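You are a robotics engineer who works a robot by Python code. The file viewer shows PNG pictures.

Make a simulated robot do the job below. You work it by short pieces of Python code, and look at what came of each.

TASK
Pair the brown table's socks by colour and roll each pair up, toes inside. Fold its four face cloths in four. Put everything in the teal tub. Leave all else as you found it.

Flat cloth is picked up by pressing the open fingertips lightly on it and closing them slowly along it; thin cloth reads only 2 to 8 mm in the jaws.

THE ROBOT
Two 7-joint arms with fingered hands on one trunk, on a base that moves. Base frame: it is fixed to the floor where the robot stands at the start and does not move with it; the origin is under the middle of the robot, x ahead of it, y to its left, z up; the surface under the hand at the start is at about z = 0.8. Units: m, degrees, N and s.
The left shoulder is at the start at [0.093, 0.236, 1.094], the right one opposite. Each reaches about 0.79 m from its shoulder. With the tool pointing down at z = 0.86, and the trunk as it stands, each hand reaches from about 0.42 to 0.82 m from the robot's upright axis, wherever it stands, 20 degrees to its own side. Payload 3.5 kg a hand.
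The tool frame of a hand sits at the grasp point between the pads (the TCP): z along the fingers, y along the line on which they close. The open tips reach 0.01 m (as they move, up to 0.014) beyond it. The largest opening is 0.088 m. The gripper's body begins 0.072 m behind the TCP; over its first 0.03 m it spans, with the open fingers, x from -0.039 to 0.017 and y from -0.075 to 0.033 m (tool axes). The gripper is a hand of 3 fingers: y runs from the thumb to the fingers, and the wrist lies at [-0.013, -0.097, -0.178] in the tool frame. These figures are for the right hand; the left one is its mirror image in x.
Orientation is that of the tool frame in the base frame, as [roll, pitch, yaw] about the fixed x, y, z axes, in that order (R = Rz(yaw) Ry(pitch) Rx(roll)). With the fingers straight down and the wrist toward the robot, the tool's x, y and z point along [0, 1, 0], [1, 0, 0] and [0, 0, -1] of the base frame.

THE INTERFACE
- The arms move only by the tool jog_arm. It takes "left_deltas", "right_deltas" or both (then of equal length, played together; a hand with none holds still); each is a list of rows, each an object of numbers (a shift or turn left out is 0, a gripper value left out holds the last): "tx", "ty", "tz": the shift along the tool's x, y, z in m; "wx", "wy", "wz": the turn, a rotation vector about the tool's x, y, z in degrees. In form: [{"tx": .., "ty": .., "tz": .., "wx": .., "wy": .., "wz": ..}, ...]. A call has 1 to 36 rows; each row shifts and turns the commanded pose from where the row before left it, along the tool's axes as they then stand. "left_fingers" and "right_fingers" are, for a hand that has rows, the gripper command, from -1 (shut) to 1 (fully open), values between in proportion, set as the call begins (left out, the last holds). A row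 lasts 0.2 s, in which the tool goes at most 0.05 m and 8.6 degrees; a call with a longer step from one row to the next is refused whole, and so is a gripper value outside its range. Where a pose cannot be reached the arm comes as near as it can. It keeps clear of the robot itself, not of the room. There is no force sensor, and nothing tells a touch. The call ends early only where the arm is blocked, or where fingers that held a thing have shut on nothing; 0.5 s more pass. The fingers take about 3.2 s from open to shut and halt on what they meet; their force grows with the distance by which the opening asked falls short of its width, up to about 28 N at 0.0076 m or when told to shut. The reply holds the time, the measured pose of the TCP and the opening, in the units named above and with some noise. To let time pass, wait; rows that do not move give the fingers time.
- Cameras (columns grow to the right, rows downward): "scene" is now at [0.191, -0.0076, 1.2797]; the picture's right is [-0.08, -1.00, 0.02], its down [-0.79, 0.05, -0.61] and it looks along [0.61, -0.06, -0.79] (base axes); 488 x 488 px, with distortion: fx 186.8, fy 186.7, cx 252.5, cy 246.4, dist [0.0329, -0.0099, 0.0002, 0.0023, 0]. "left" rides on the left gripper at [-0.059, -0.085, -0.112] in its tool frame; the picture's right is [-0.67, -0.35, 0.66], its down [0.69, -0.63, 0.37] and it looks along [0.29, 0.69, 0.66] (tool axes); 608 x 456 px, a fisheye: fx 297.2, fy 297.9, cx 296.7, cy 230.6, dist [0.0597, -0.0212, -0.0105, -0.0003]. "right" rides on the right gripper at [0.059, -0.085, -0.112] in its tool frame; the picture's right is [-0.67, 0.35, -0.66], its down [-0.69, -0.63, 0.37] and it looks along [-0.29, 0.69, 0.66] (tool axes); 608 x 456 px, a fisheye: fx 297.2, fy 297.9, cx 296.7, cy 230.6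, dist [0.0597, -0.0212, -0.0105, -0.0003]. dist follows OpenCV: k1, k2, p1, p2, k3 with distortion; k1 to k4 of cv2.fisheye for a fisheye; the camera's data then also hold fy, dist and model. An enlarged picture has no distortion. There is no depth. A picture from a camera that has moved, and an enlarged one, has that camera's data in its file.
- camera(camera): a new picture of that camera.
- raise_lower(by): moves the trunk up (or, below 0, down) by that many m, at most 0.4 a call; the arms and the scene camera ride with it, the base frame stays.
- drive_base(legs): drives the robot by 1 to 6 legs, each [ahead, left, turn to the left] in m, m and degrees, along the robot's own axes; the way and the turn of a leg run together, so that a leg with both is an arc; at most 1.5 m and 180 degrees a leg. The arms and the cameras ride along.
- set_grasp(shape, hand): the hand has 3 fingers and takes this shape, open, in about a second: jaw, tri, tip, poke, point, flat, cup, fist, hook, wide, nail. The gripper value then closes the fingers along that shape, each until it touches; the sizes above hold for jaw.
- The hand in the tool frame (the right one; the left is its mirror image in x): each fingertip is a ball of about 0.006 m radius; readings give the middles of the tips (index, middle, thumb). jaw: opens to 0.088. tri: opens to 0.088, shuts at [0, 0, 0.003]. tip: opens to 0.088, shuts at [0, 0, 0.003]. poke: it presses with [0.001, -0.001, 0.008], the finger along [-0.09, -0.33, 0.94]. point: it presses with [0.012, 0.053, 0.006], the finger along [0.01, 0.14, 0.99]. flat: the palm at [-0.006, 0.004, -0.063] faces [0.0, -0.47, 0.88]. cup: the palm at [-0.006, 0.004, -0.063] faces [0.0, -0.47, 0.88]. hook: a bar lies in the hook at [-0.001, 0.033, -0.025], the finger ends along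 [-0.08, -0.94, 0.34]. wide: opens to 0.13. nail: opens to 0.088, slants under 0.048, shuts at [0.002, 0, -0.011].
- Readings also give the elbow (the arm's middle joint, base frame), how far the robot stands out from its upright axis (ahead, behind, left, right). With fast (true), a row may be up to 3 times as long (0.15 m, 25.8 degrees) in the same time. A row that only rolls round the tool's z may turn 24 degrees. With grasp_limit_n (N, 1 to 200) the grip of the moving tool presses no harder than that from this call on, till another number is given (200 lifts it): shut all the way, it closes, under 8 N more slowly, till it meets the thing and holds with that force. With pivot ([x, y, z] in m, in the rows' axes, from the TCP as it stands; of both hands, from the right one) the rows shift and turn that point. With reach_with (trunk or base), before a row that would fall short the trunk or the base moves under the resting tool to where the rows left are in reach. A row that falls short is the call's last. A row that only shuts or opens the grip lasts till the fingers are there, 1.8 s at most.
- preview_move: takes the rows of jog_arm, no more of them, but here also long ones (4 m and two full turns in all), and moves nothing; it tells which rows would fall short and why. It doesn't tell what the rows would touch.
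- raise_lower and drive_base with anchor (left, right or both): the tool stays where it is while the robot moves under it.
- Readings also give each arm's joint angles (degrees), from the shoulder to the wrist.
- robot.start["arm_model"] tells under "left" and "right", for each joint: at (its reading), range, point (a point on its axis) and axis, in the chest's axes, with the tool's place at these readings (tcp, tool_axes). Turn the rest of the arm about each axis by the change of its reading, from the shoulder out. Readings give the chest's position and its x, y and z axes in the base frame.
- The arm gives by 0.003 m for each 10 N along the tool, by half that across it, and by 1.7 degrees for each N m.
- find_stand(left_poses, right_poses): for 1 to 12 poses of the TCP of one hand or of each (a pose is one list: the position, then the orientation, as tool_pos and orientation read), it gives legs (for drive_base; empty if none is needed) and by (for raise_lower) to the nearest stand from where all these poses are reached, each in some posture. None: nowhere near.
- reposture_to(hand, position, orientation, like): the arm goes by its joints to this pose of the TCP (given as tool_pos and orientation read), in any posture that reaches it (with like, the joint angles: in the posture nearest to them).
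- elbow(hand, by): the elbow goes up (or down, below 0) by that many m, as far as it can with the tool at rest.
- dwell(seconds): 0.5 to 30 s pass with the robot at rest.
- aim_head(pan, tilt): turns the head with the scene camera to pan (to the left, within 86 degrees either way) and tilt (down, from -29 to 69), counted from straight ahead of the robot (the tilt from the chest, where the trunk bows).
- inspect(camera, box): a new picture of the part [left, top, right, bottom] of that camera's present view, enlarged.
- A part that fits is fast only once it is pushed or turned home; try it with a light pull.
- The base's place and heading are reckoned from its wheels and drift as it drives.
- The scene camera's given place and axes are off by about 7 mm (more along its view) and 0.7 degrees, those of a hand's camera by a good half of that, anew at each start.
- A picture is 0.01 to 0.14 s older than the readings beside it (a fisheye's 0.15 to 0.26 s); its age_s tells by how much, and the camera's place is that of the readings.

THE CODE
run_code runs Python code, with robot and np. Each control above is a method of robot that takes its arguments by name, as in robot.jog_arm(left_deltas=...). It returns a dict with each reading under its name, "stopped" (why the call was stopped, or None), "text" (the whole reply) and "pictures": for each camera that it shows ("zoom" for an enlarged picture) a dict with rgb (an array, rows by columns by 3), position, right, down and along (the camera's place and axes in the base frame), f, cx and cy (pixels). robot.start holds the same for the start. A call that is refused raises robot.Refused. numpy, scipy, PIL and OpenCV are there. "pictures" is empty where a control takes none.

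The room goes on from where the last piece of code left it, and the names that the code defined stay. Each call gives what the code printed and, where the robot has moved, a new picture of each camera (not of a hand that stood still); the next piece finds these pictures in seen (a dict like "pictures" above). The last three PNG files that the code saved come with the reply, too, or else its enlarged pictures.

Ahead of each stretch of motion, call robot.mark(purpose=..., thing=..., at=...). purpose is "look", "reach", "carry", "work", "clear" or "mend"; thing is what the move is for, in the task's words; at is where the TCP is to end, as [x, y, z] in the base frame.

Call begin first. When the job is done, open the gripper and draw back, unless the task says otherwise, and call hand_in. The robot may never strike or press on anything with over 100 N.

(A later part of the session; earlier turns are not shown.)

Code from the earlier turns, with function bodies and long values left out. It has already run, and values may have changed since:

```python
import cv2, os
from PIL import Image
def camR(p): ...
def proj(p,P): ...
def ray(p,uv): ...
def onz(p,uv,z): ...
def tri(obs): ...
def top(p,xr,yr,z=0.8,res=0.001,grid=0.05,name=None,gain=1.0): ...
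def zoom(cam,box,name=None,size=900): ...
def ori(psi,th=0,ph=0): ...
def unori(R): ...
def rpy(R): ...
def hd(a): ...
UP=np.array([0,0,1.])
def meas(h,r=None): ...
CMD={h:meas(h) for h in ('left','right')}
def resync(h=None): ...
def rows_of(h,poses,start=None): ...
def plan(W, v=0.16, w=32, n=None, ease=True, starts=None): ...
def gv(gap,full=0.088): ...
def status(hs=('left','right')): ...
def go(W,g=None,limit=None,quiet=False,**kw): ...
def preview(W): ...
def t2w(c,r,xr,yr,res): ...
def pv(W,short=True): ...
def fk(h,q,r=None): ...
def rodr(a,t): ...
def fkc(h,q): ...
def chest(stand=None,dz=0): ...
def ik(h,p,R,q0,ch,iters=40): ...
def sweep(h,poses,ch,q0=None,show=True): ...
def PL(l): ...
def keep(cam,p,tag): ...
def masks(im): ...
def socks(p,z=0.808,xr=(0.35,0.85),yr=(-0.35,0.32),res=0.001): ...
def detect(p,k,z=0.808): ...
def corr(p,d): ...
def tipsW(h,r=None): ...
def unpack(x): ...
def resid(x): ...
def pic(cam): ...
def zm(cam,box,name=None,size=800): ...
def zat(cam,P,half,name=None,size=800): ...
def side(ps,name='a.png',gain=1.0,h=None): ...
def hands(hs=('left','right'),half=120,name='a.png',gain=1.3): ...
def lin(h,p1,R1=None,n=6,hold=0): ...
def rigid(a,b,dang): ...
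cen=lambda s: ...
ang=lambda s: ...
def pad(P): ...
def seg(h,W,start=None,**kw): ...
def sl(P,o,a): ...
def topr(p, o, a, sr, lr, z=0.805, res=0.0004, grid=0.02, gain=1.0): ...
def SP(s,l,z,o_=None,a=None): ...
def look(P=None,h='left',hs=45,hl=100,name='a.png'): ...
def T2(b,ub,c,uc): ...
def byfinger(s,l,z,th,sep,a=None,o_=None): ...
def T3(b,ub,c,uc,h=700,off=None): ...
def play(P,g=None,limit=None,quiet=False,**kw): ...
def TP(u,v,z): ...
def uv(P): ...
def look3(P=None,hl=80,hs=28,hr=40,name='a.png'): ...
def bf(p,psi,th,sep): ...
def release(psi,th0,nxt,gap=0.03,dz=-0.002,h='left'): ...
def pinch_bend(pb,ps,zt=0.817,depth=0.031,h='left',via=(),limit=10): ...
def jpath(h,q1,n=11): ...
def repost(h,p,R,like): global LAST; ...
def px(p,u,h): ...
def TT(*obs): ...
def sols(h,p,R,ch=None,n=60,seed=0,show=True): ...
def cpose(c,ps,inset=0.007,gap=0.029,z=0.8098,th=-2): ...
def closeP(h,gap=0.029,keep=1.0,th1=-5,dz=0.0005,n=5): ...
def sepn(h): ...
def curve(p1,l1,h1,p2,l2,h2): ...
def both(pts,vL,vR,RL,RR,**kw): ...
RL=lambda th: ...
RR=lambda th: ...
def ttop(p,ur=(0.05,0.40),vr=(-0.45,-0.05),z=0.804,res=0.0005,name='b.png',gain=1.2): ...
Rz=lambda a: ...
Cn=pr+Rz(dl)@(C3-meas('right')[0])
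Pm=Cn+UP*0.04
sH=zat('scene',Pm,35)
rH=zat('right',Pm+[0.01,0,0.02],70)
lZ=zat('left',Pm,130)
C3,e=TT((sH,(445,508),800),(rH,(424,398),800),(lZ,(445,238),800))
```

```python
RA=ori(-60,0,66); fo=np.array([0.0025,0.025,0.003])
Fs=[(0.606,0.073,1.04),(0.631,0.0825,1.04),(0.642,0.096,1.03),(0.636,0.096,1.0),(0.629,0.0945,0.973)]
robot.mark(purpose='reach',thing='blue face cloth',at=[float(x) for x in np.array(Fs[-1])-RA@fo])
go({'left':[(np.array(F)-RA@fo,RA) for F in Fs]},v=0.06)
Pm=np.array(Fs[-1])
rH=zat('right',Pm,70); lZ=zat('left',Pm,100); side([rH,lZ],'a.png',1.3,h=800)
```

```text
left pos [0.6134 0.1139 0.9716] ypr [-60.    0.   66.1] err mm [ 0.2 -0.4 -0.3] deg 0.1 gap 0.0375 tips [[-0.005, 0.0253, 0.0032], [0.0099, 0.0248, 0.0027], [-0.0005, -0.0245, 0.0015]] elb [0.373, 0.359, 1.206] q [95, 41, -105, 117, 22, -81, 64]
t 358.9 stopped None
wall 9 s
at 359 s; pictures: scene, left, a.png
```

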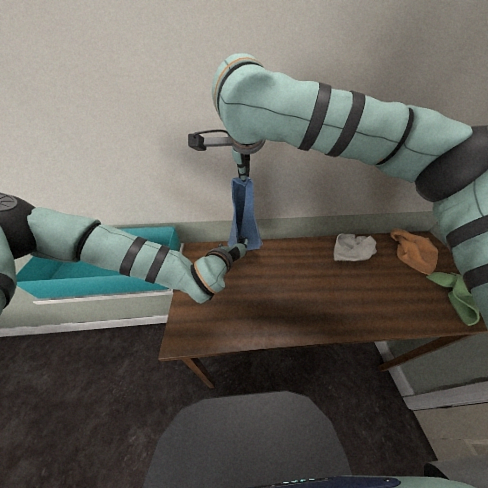

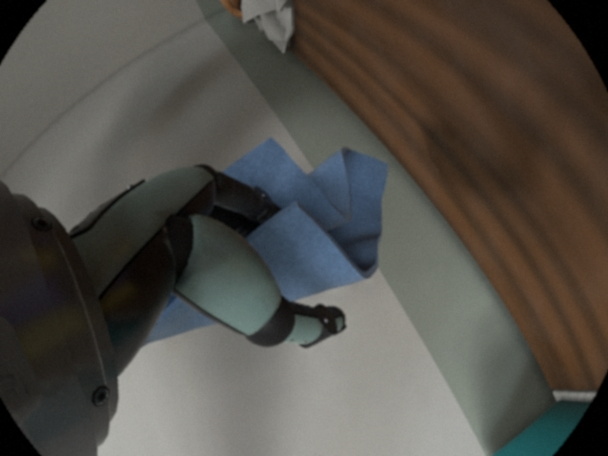

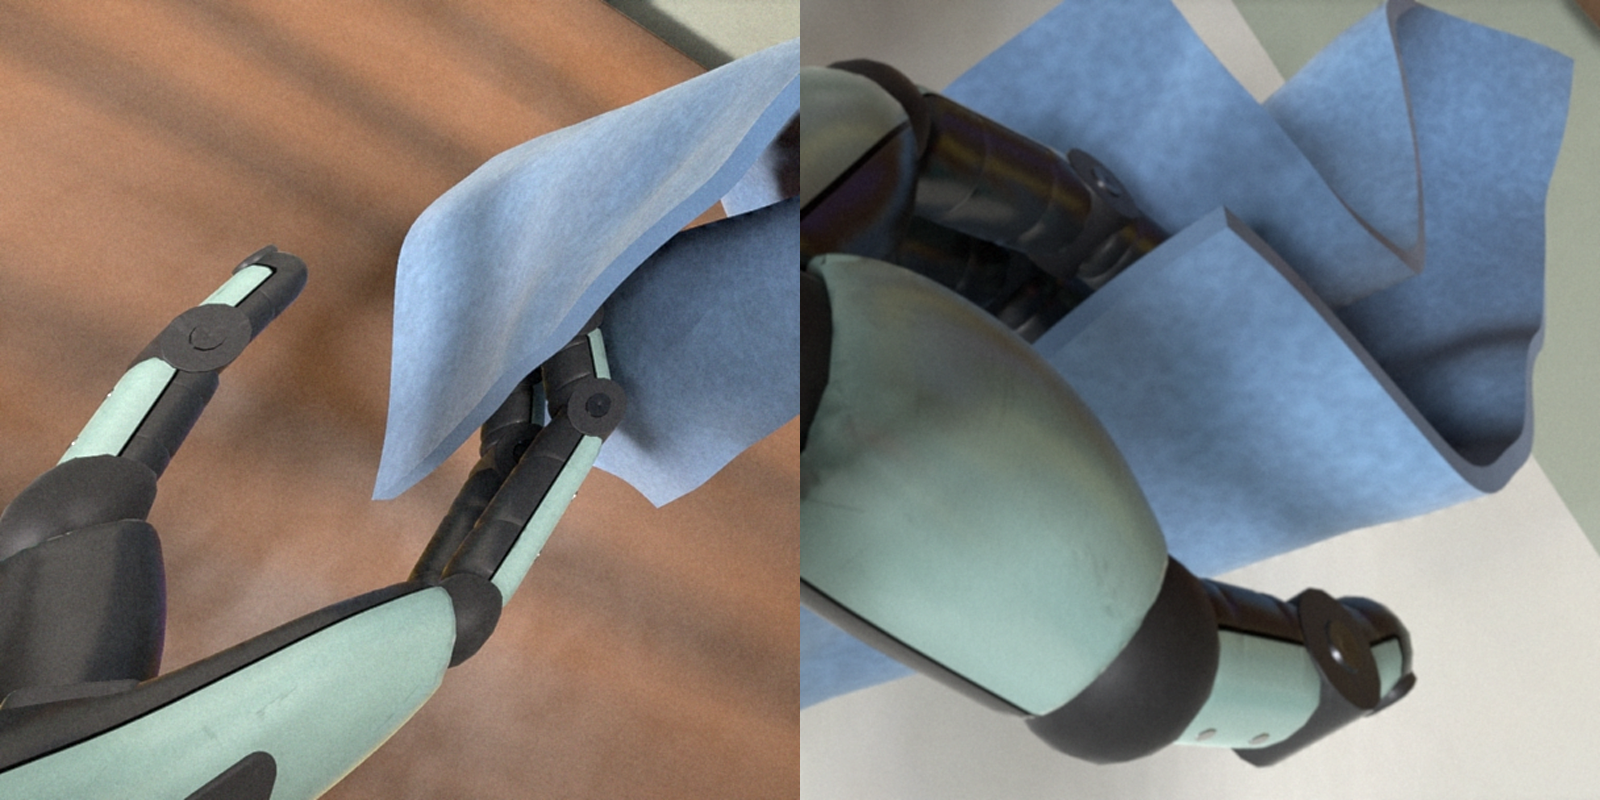

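```python
C3,e=TT((rH,(378,497),800),(lZ,(425,212),800)); print(C3,e, RA.T@(C3-meas('left')[0]))
p0=CMD['left'][0]
play({'left':lin('left',p0+0.012*RA[:,1]-0.003*RA[:,2],n=6,hold=1)},g={'left':-1},limit=12)
print(sepn('left'))
rH=zat('right',Pm,70); lZ=zat('left',Pm,100); side([rH,lZ],'a.png',1.3,h=700)
```

```text
[0.58765737 0.08384409 0.95927496] 0.00035150326846192383 [-0.0264396   0.01315787 -0.02908205]
left pos [0.6174 0.1023 0.9733] ypr [-60.    0.   66.1] err mm [ 0.5 -0.2  0.1] deg 0.1 gap 0.0 tips [[-0.0056, 0.0104, 0.0029], [0.0097, 0.0025, 0.0039], [0.0005, -0.0086, 0.0033]] elb [0.378, 0.35, 1.204] q [95, 39, -104, 116, 24, -81, 63]
t 362.9 stopped None
wall 9 s
(array([20. , 14.4]), 0.0)
at 363 s; pictures: scene, left, a.png
```

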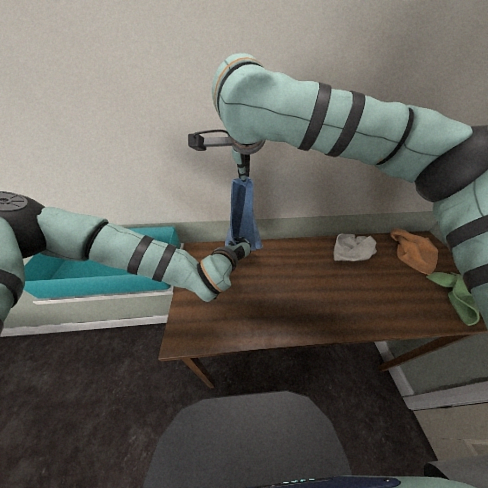

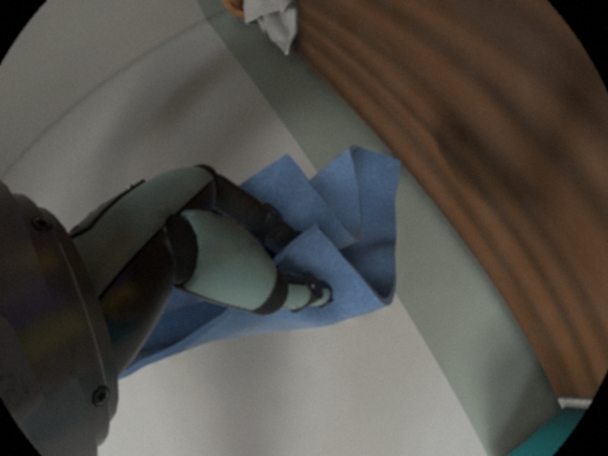

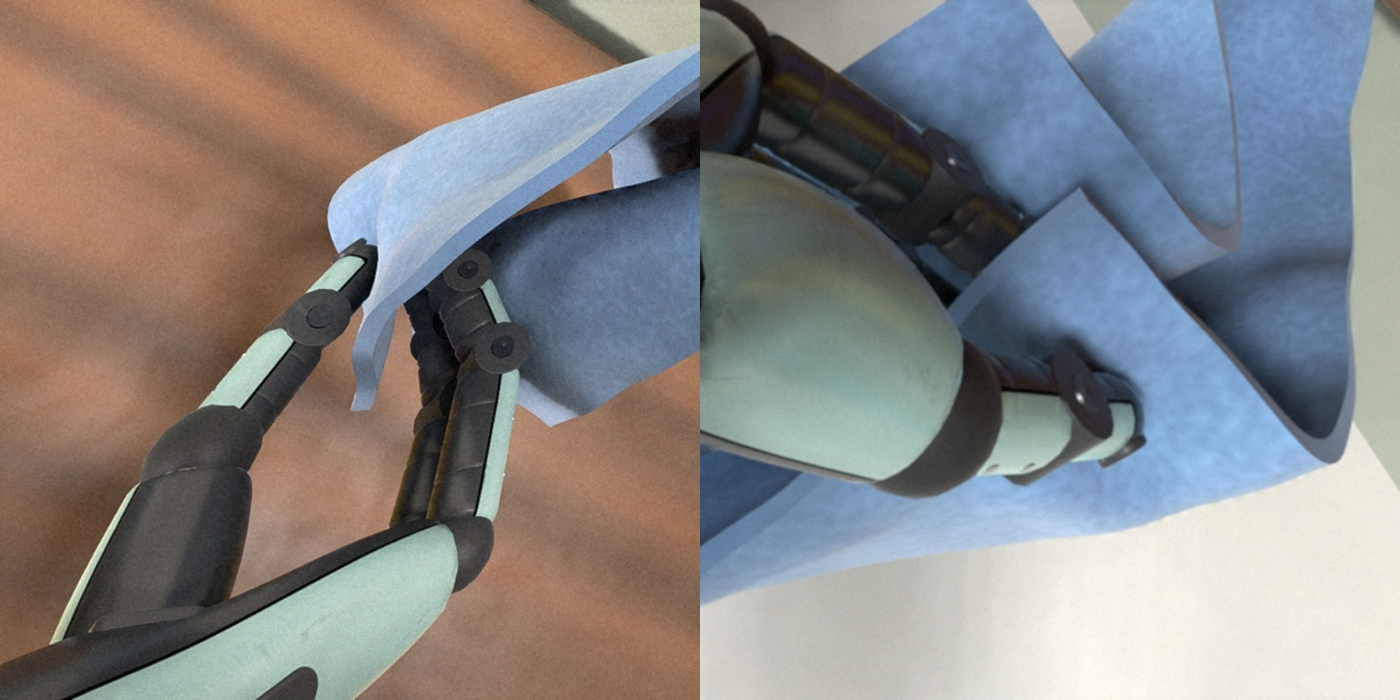

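```python
GM=-30; M=TP(0.20,-0.30,0)
def FP(s,l,z): return np.r_[(M+s*hd(GM+90)+l*hd(GM))[:2],z]
def fl(P): d=np.atleast_2d(P)-M; return np.c_[d@hd(GM+90),d@hd(GM),np.atleast_2d(P)[:,2]].round(4)
W={'left':[(TP(0.19,-0.215,1.0),ori(-78,0,38)),(FP(-0.03,-0.103,1.07),ori(-98,0,8))],
   'right':[(TP(0.275,-0.31,1.145),ori(40,-8)),(FP(-0.03,0.103,1.08),ori(70,-5))]}
P=plan(W,v=0.1,w=30)
print([round(float(np.linalg.norm(a[0]-b[0])),3) for a,b in zip(P['left'],P['right'])]); print(pv(P)[:300])
o1=sweep('left',P['left'][3::3]+[(FP(-0.09,-0.103,1.02),ori(-98,0,8)),(FP(0.11,-0.103,0.89),ori(-98,-5,8)),(FP(-0.04,-0.103,0.825),ori(-98,15,8))],chest())
o2=sweep('right',P['right'][3::3]+[(FP(-0.09,0.103,1.04),ori(70,-5)),(FP(0.11,0.103,0.9),ori(70,-5)),(FP(-0.06,0.103,0.825),ori(85,-5))],chest())
```

```text
[0.202, 0.201, 0.199, 0.197, 0.195, 0.193, 0.192, 0.191, 0.19, 0.191, 0.194, 0.201, 0.206]
every row is in reach
l [0.583 0.097 0.986] [-71.   1.  49.] err 0.000 [92, 50, -92, 121, 36, -56, 39] elb [0.34 0.4  1.21] wr [0.43 0.15 1.11]
l [0.551 0.087 1.005] [-80.   1.  34.] err 0.000 [96, 56, -90, 120, 65, -40, 13] elb [0.33 0.42 1.24] wr [0.45 0.17 1.16]
l [0.516 0.064 1.036] [-90.   1.  20.] err 0.000 [98, 55, -83, 116, 108, -47, -16] elb [0.33 0.41 1.25] wr [0.47 0.16 1.21]
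l [0.484 0.035 1.07 ] [-98.   0.   8.] err 0.000 [88, 45, -61, 109, 128, -75, -13] elb [0.36 0.39 1.2 ] wr [0.49 0.13 1.25]
l [ 0.454 -0.017  1.02 ] [-98.   0.   8.] err 0.000 [84, 37, -64, 113, 112, -71, -3] elb [0.37 0.35 1.16] wr [0.46 0.08 1.2 ]
l [0.554 0.156 0.89 ] [-98.  -5.   8.] err 0.000 [54, 39, -43, 85, 122, -89, -46] elb [0.3  0.39 1.04] wr [0.56 0.27 1.06]
l [0.479 0.027 0.825] [-98.  15.   8.] err 0.000 [59, 26, -66, 99, 89, -84, -12] elb [0.34 0.33 1.02] wr [0.47 0.08 1.02]
r [0.662 0.042 1.158] [27. -9. -0.] err 0.000 [97, 49, -61, 98, 91, -92, 85] elb [ 0.5  -0.3   1.25] wr [ 0.56 -0.03  1.32]
r [0.664 0.008 1.14 ] [44. -8. -0.] err 0.000 [88, 56, -55, 100, 96, -81, 58] elb [ 0.5  -0.34  1.22] wr [ 0.59 -0.08  1.3 ]
r [ 0.663 -0.031  1.111] [58. -6. -0.] err 0.000 [79, 60, -48, 99, 106, -77, 32] elb [ 0.48 -0.38  1.19] wr [ 0.61 -0.14  1.28]
r [ 0.663 -0.068  1.08 ] [70. -5.  0.] err 0.000 [68, 60, -39, 96, 115, -81, 12] elb [ 0.47 -0.39  1.15] wr [ 0.64 -0.18  1.25]
r [ 0.633 -0.12   1.04 ] [70. -5.  0.] err 0.000 [54, 67, -31, 106, 114, -78, 9] elb [ 0.43 -0.44  1.13] wr [ 0.61 -0.23  1.21]
r [0.733 0.053 0.9  ] [70. -5.  0.] err 0.000 [65, 25, -39, 57, 91, -68, -12] elb [ 0.49 -0.24  1.06] wr [ 0.71 -0.06  1.07]
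r [ 0.648 -0.094  0.825] [85. -5.  0.] err 0.000 [39, 41, -29, 81, 104, -77, -30] elb [ 0.41 -0.37  1.  ] wr [ 0.65 -0.21  0.99]
at 365 s; pictures: scene
```

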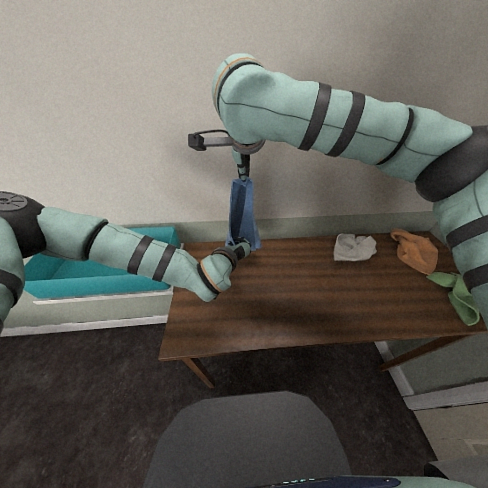

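```python
W={'left':[(TP(0.19,-0.215,1.015),ori(-78,0,38)),(FP(-0.05,-0.104,1.06),ori(-98,0,8))],
   'right':[(TP(0.275,-0.315,1.155),ori(40,-8)),(FP(-0.05,0.104,1.078),ori(70,-5))]}
robot.mark(purpose='work',thing='blue face cloth',at=[float(x) for x in FP(-0.05,0.104,1.078)])
go(W,v=0.1,w=30)
print(sepn('left'),sepn('right'))
```

```text
left pos [0.4741 0.017  1.0594] ypr [-98.1   0.3   7.8] err mm [ 0.8 -1.4 -0.6] deg 0.4 gap 0.0 tips [[-0.003, 0.0035, 0.0034], [0.0107, 0.0001, 0.0052], [0.0003, -0.0081, 0.0043]] elb [0.294, 0.212, 1.443] q [152, 28, -142, 111, 33, 40, 47]
right pos [ 0.6523 -0.0862  1.0787] ypr [69.8 -4.9  0.2] err mm [-1.1 -0.6  0.7] deg 0.3 gap 0.0 tips [[0.0042, -0.0019, 0.0021], [-0.0097, 0.005, 0.0056], [-0.0009, -0.0054, 0.0035]] elb [0.462, -0.414, 1.156] q [66, 64, -37, 100, 116, -81, 13]
t 368.2 stopped None
wall 13 s
(array([12.1, 13.3]), 0.0) (array([ 6.3, 13.8]), 0.0)
at 368 s; pictures: scene, right, left
```

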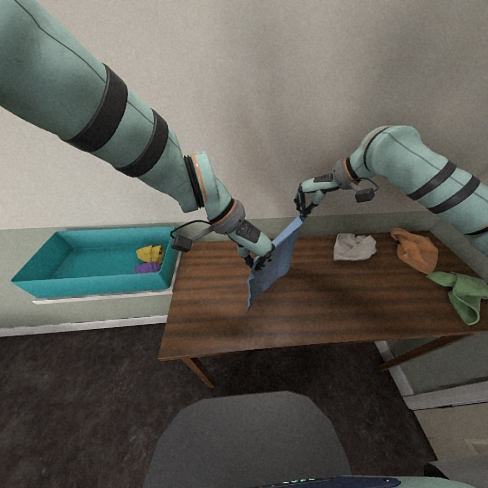

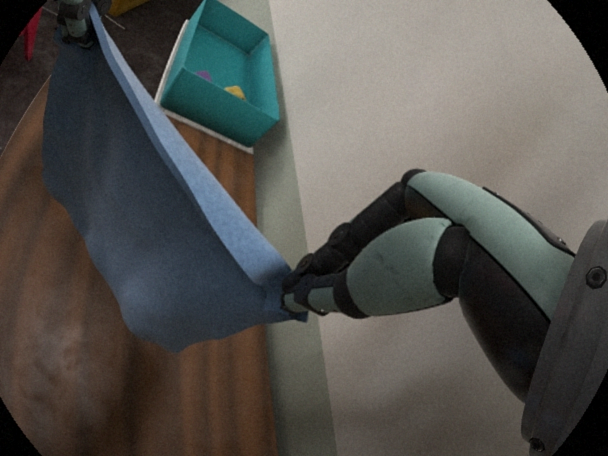

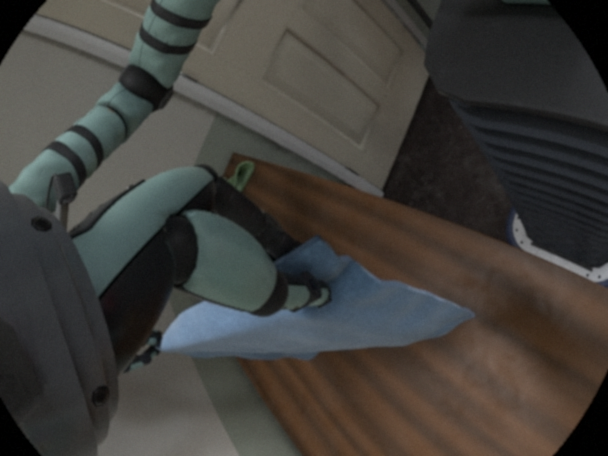

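```python
Pm=FP(-0.05,0,0.95)
sH=zat('scene',Pm,60); rH=zat('right',Pm,150); lZ=zat('left',Pm,150)
side([sH],'a.png',1.25,h=800); side([lZ,rH],'b.png',1.3,h=800)
```

```text
at 370 s; pictures: a.png, b.png
```

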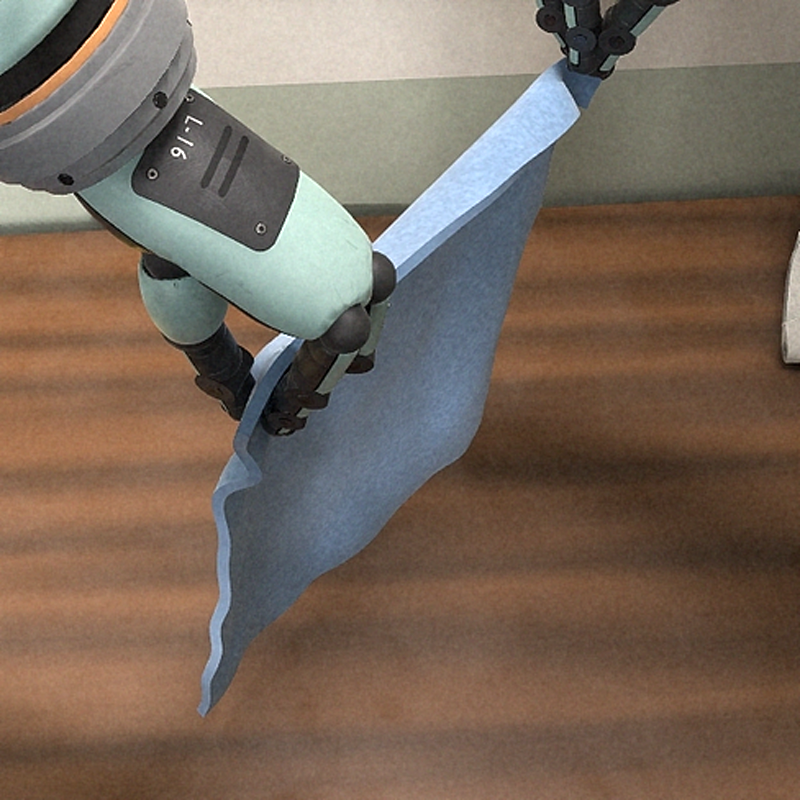

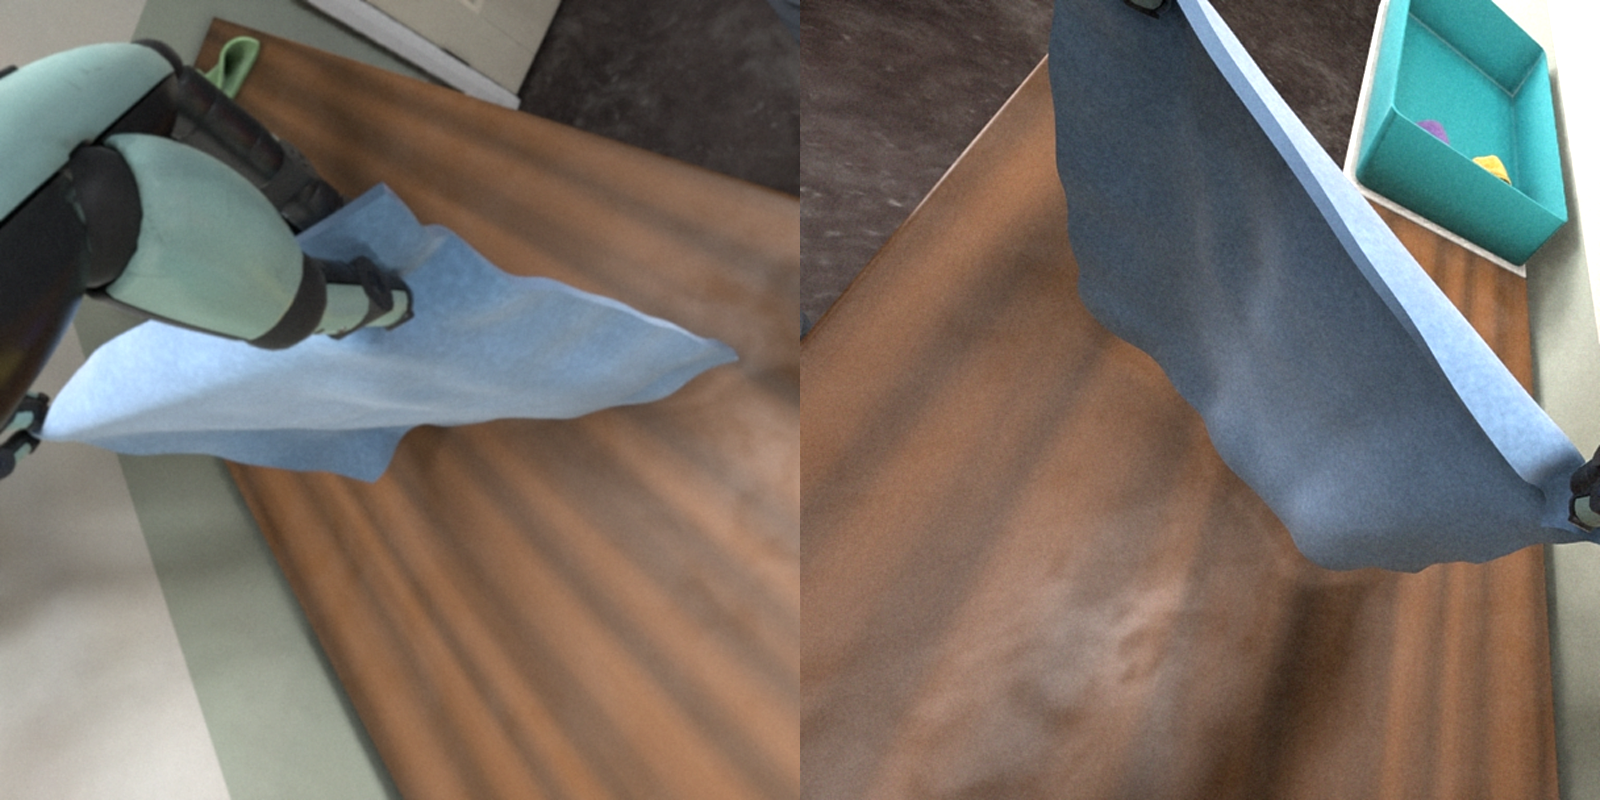

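```python
for nm,o_ in [('A',[(sH,(203,714),800),(lZ,(738,358),800)]),('bend',[(sH,(462,455),800),(lZ,(410,428),800),(rH,(505,555),800)]),('B',[(lZ,(378,480),800),(rH,(620,572),800)]),('Ctop',[(lZ,(383,183),800),(sH,(237,450),800)]),('Dtop',[(sH,(585,106),800),(rH,(748,528),800)])]:
    X,e=TT(*o_);print(nm,fl(X),round(e,4))
print(fl(meas('left')[0]),fl(meas('right')[0]))
for ps in (-98,-85,-70):
    print(ps);_=sweep('left',[(FP(-0.09,-0.104,1.02),ori(ps,0,8)),(FP(0.0,-0.104,0.96),ori(ps,0,8)),(FP(0.11,-0.104,0.89),ori(ps,-5,8)),(FP(-0.04,-0.104,0.825),ori(ps,15,8))],chest())
```

```text
A [[-0.0394 -0.1254  0.8511]] 0.0007
bend [[-0.0495  0.0699  0.845 ]] 0.0076
B [[-0.0121  0.1246  0.8402]] 0.0082
Ctop [[-0.0609 -0.1295  1.0744]] 0.0018
Dtop [[-0.0559  0.1082  1.0491]] 0.001
[[-0.0508 -0.1026  1.0594]] [[-0.0511  0.1033  1.0787]]
-98
l [ 0.453 -0.016  1.02 ] [-98.   0.   8.] err 0.000 [135, 35, -122, 114, -4, 20, 88] elb [0.34 0.26 1.39] wr [0.45 0.08 1.2 ]
l [0.498 0.062 0.96 ] [-98.   0.   8.] err 0.000 [112, 46, -112, 106, -44, 31, 101] elb [0.36 0.35 1.29] wr [0.5  0.16 1.14]
l [0.553 0.157 0.89 ] [-98.  -5.   8.] err 0.000 [83, 51, -92, 86, -57, 54, 77] elb [0.33 0.41 1.17] wr [0.56 0.27 1.06]
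l [0.478 0.027 0.825] [-98.  15.   8.] err 0.000 [85, 30, -96, 100, -112, 50, 141] elb [0.39 0.32 1.14] wr [0.47 0.08 1.02]
-85
l [ 0.453 -0.016  1.02 ] [-85.  -0.   8.] err 0.000 [141, 32, -127, 118, 26, 8, 78] elb [0.33 0.24 1.41] wr [0.43 0.08 1.2 ]
l [0.498 0.062 0.96 ] [-85.  -0.   8.] err 0.000 [124, 41, -128, 111, -10, 12, 92] elb [0.35 0.32 1.34] wr [0.48 0.16 1.14]
l [0.553 0.157 0.89 ] [-85.  -5.   8.] err 0.000 [91, 53, -104, 93, -46, 34, 91] elb [0.33 0.41 1.21] wr [0.53 0.27 1.06]
l [0.478 0.027 0.825] [-85.  15.   8.] err 0.000 [120, 11, -138, 101, -7, -1, 108] elb [0.4  0.18 1.28] wr [0.46 0.07 1.02]
-70
l [ 0.453 -0.016  1.02 ] [-70.   0.   8.] err 0.000 [118, 42, -100, 123, 83, -35, 44] elb [0.36 0.32 1.33] wr [0.41 0.07 1.2 ]
l [0.498 0.062 0.96 ] [-70.   0.   8.] err 0.000 [95, 51, -91, 118, 87, -41, 19] elb [0.34 0.4  1.23] wr [0.45 0.15 1.14]
l [0.553 0.157 0.89 ] [-70.  -5.   8.] err 0.000 [72, 56, -79, 101, 105, -39, -24] elb [0.3  0.44 1.14] wr [0.5  0.26 1.06]
l [0.478 0.027 0.825] [-70.  15.   8.] err 0.000 [76, 30, -87, 104, 76, -65, 28] elb [0.37 0.33 1.1 ] wr [0.45 0.07 1.02]
at 370 s; pictures: none, as the robot has not moved
```

```python
RLf=lambda th:ori(-98,th,8); RRt=lambda ps:ori(ps,-5)
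W={'right':[(FP(-0.085,0.104,1.056),RRt(70)),(FP(-0.085,0.104,1.038),RRt(70)),(FP(-0.04,0.104,1.018),RRt(70)),(FP(0.035,0.104,0.96),RRt(70)),(FP(0.118,0.104,0.895),RRt(70))],
   'left':[(FP(-0.085,-0.103,1.03),RLf(0)),(FP(-0.085,-0.103,1.01),RLf(0)),(FP(-0.042,-0.103,0.99),RLf(0)),(FP(0.03,-0.103,0.934),RLf(-3)),(FP(0.102,-0.103,0.874),RLf(-6))]}
P=plan(W,v=0.11); t=pv(P); print(t[:400])
if t.startswith('every'):
    robot.mark(purpose='work',thing='blue face cloth',at=[float(x) for x in FP(0.118,0.104,0.895)])
    play(P); print(sepn('left'),sepn('right'))
def ftop(p,sr=(-0.16,0.16),lr=(-0.18,0.18),z=0.804,res=0.0004,name='b.png',gain=1.2):
    ss=np.arange(sr[1],sr[0],-res); ls=np.arange(lr[0],lr[1],res); S,L=np.meshgrid(ss,ls,indexing='ij')
    X=FP(0,0,z)+S.reshape(-1,1)*hd(GM+90)+L.reshape(-1,1)*hd(GM)
    m=proj(p,X).astype(np.float32).reshape(S.shape+(2,))
    im=np.clip(cv2.remap(p['rgb'],m[...,0],m[...,1],cv2.INTER_CUBIC)*float(gain),0,255).astype(np.uint8); ov=im.copy()
    st=np.arange(np.ceil(sr[0]/0.02)*0.02,sr[1],0.02); lt=np.arange(np.ceil(lr[0]/0.02)*0.02,lr[1],0.02)
    for x in st: r=int(round((sr[1]-x)/res)); cv2.line(ov,(0,r),(im.shape[1],r),(255,255,255),1)
    for y in lt: c=int(round((y-lr[0])/res)); cv2.line(ov,(c,0),(c,im.shape[0]),(255,255,255),1)
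    im=cv2.addWeighted(im,0.85,ov,0.15,0)
    for x in st: cv2.putText(im,'%.2f'%x,(2,int(round((sr[1]-x)/res))-2),0,0.38,(255,255,0),1)
    for y in lt: cv2.putText(im,'%.2f'%y,(int(round((y-lr[0])/res))-18,11),0,0.38,(255,255,0),1)
    if name: Image.fromarray(im).save(name)
    return im
sH=zat('scene',FP(0,0,0.82),58); side([sH],'a.png',1.2,h=800); _=ftop(sH)
```

```text
every row is in reach
right pos [0.7363 0.0609 0.8951] ypr [69.9 -4.9  0.1] err mm [-1.1  1.   0.1] deg 0.2 gap 0.0 tips [[0.0042, -0.0019, 0.0021], [-0.0097, 0.005, 0.0056], [-0.0009, -0.0054, 0.0035]] elb [0.49, -0.239, 1.069] q [67, 26, -44, 55, 94, -64, -12]
left pos [0.5503 0.1503 0.8737] ypr [-98.3  -6.1   7.9] err mm [ 0.1  0.8 -0.3] deg 0.3 gap 0.0 tips [[-0.003, 0.0035, 0.0034], [0.0107, 0.0001, 0.0052], [0.0003, -0.0081, 0.0043]] elb [0.373, 0.348, 1.253] q [106, 40, -132, 85, 2, 43, 41]
t 375.5 stopped None
wall 15 s
(array([12.1, 13.3]), 0.0) (array([ 6.3, 13.8]), 0.0)
at 376 s; pictures: scene, right, left, a.png, b.png
```

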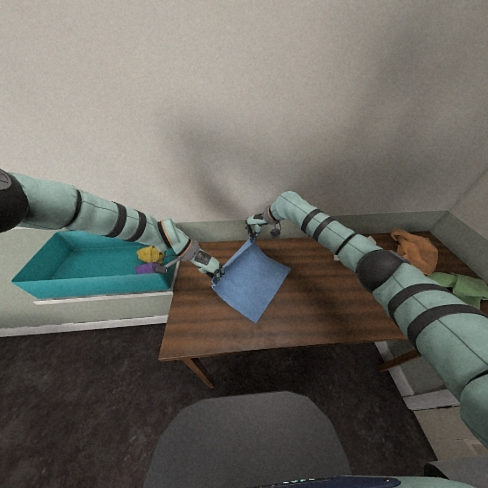

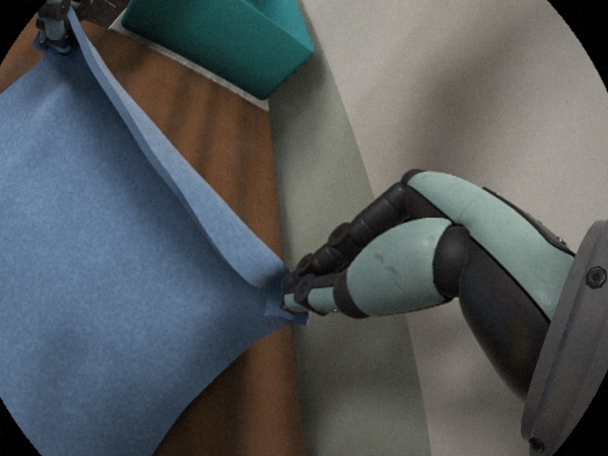

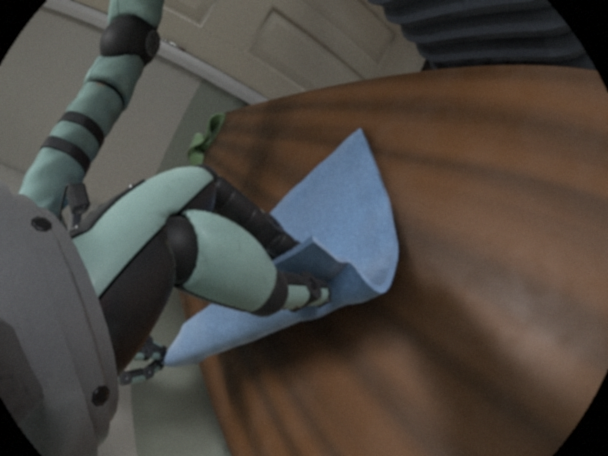

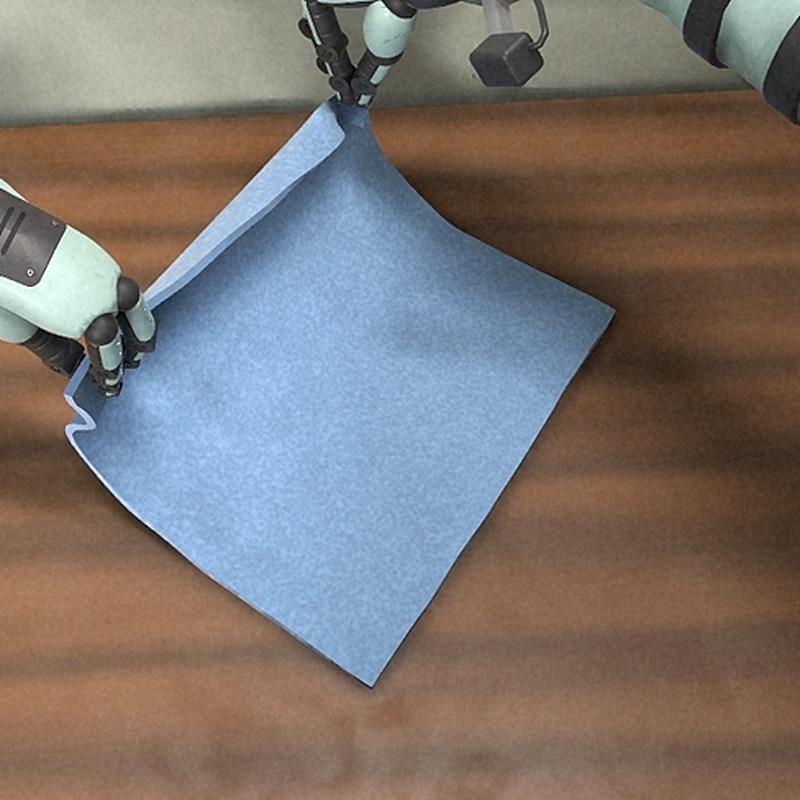

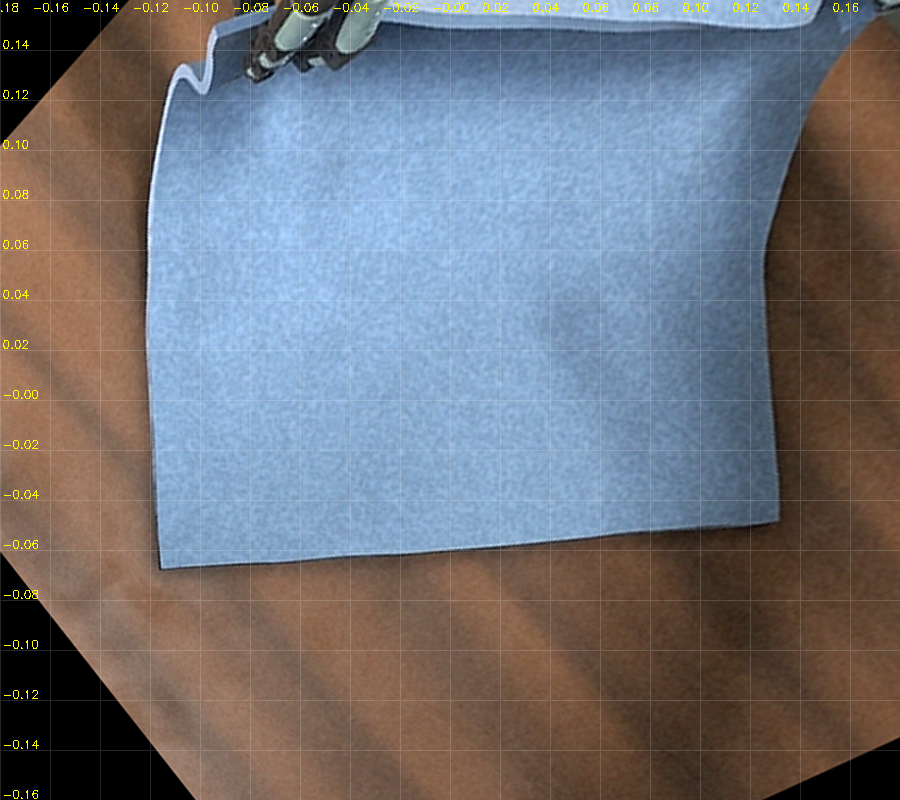

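```python
W={'right':[(FP(0.07,0.106,0.903),RRt(74)),(FP(0.012,0.108,0.88),RRt(80)),(FP(-0.029,0.110,0.83),RRt(85))],
   'left':[(FP(0.06,-0.102,0.882),RLf(2)),(FP(0.01,-0.099,0.865),RLf(12)),(FP(-0.025,-0.097,0.828),RLf(22))]}
P=plan(W,v=0.1); t=pv(P); print(t[:400])
if t.startswith('every'):
    robot.mark(purpose='work',thing='blue face cloth',at=[float(x) for x in FP(-0.029,0.110,0.83)])
    play(P); print(sepn('left'),sepn('right'))
sH=zat('scene',FP(0,0,0.82),52); side([sH],'a.png',1.2,h=800); _=ftop(sH)
_=hands(name='c.png',half=130)
```

```text
every row is in reach
right pos [ 0.6688 -0.0717  0.8301] ypr [84.9 -4.9  0. ] err mm [-0.3 -1.3  0.1] deg 0.1 gap 0.0 tips [[0.0041, -0.0006, 0.0025], [-0.0097, 0.005, 0.0056], [-0.0009, -0.0054, 0.0035]] elb [0.44, -0.359, 1.019] q [47, 42, -38, 76, 107, -71, -32]
left pos [0.4928 0.0353 0.8277] ypr [-98.2  22.2   8. ] err mm [ 0.9 -1.2 -0.3] deg 0.3 gap 0.0 tips [[-0.003, 0.0035, 0.0034], [0.0107, 0.0001, 0.0052], [0.0003, -0.0081, 0.0043]] elb [0.388, 0.314, 1.128] q [83, 28, -91, 97, -121, 65, 136]
t 379.4 stopped None
wall 19 s
(array([12.1, 13.3]), 0.0) (array([ 7. , 13.8]), 0.0)
at 379 s; pictures: scene, right, left, a.png, b.png, c.png
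```

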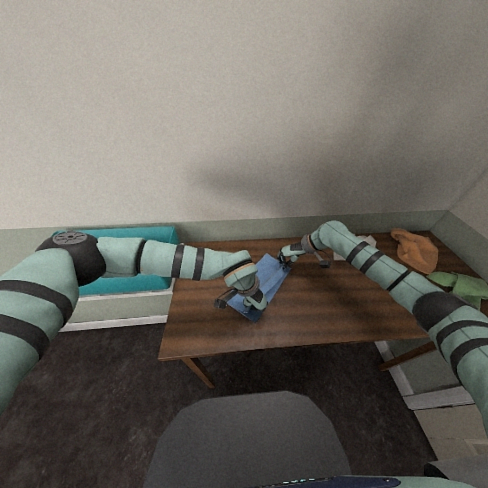

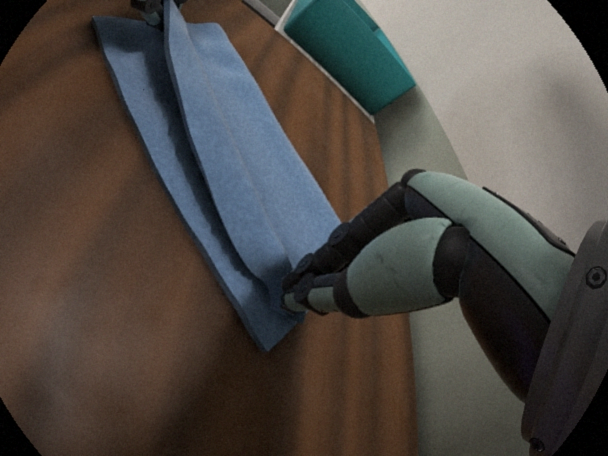

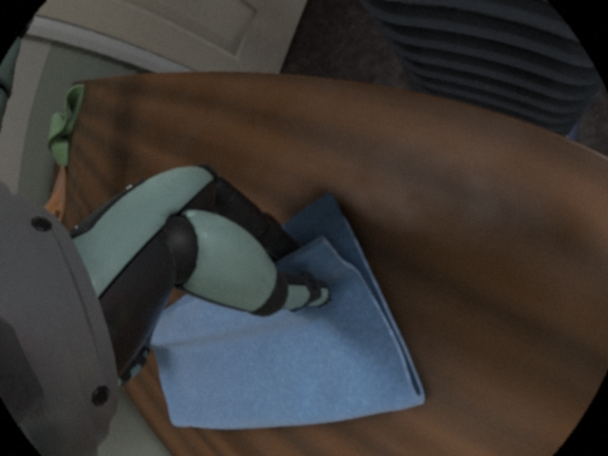

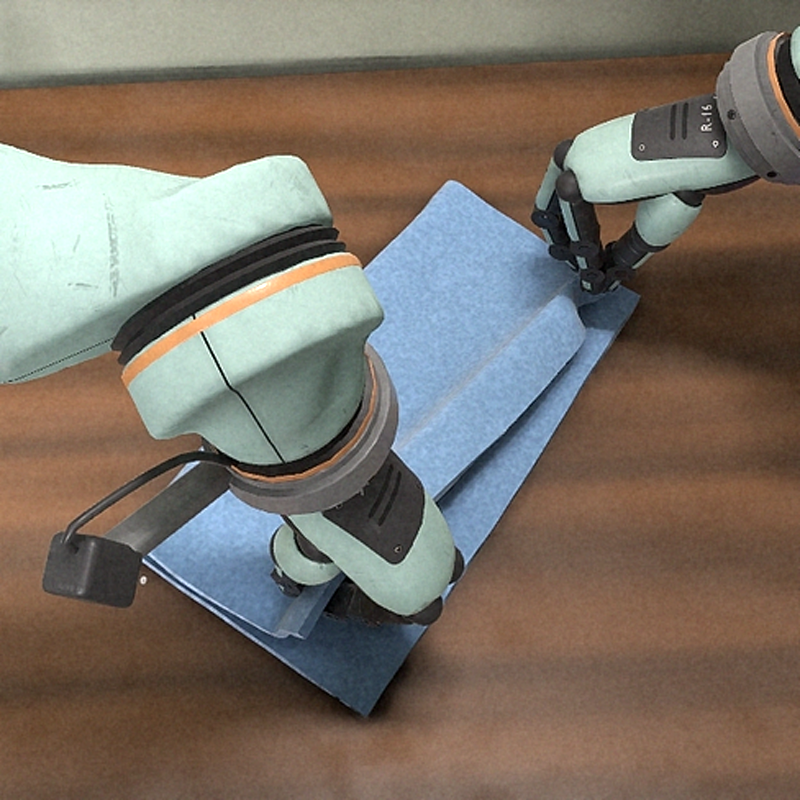

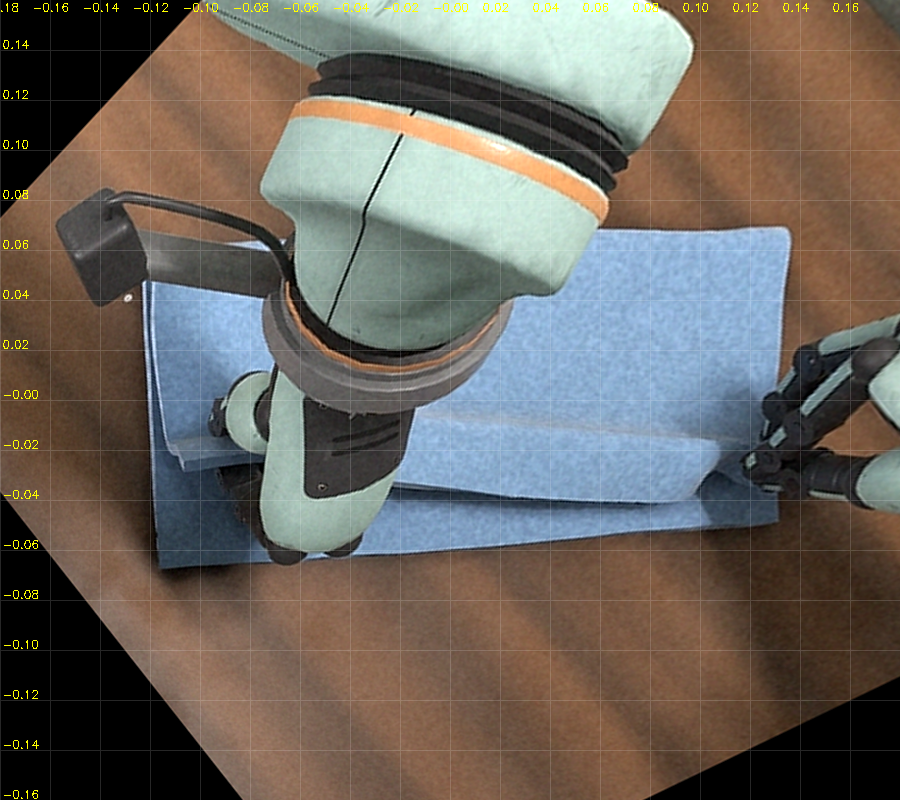

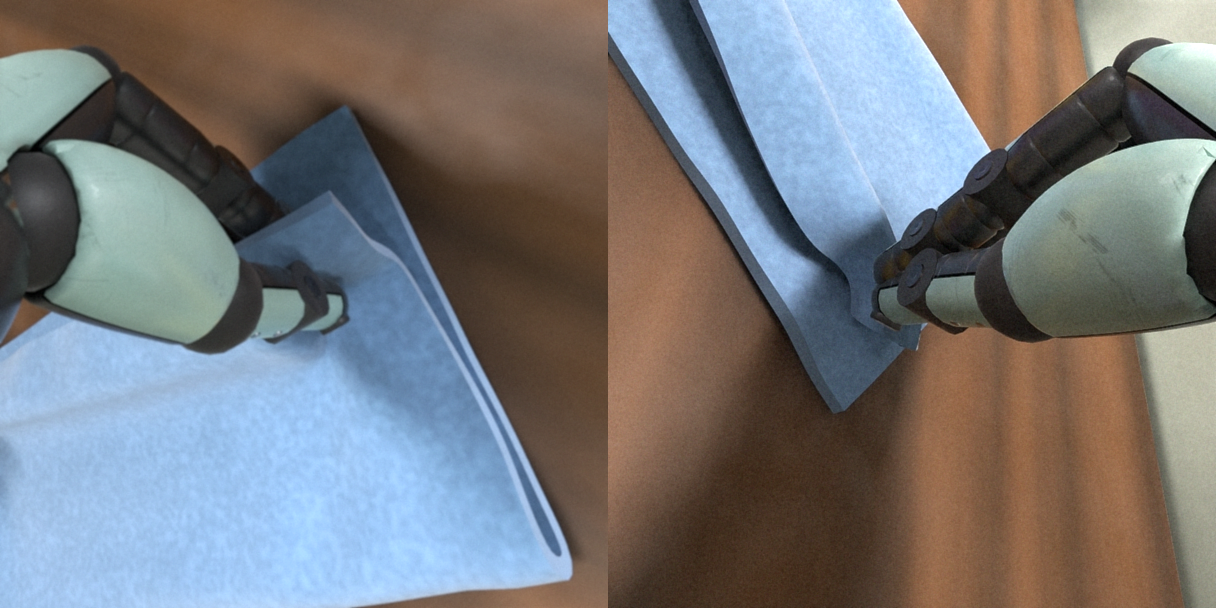

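```python
go({'left':[(FP(-0.033,-0.098,0.825),RLf(24))],'right':[(FP(-0.027,0.109,0.828),RRt(87))]},v=0.05,quiet=True)
robot.mark(purpose='clear',thing='blue face cloth',at=[float(x) for x in FP(-0.07,0.10,0.91)])
PLf=lin('left',FP(-0.038,-0.099,0.83),n=5); PRt=lin('right',CMD['right'][0]-0.006*hd(87)+UP*0.003,n=5)
PLf+=seg('left',[(FP(-0.062,-0.102,0.85),RLf(20)),(FP(-0.02,-0.15,0.93),ori(-95,0,5))],start=PLf[-1],v=0.1,n=8)
PRt+=seg('right',[(PRt[-1][0]+UP*0.025-0.004*hd(87),RRt(87)),(FP(-0.05,0.10,0.92),ori(55,-5))],start=PRt[-1],v=0.09,n=8)
play(pad({'left':PLf,'right':PRt}),g={'left':gv(0.032),'right':gv(0.032)})
sH=zat('scene',FP(0,0,0.82),52); side([sH],'a.png',1.2,h=800); _=ftop(sH,z=0.808)
rH=zat('right',FP(0,0,0.81),130); lZ=zat('left',FP(0,-0.08,0.81),120); side([lZ,rH],'c.png',1.25,h=700)
```

```text
left pos [0.4483 0.0676 0.9297] ypr [-94.9   0.    5. ] err mm [-0.2  0.2 -0.3] deg 0.1 gap 0.0327 tips [[-0.0055, 0.0214, 0.0032], [0.0095, 0.0222, 0.0025], [0.0, -0.0227, 0.0023]] elb [0.324, 0.42, 1.143] q [75, 51, -74, 118, -102, 58, 131]
right pos [ 0.6507 -0.0835  0.9206] ypr [54.8 -4.9 -0.1] err mm [0.7 0.1 0.6] deg 0.2 gap 0.0313 tips [[0.0054, 0.0218, 0.0041], [-0.009, 0.0218, 0.0033], [0.0001, -0.0232, 0.0029]] elb [0.43, -0.417, 1.061] q [46, 56, -39, 105, 81, -67, 25]
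t 384.0 stopped None
wall 8 s
at 384 s; pictures: scene, right, left, a.png, b.png, c.png
```

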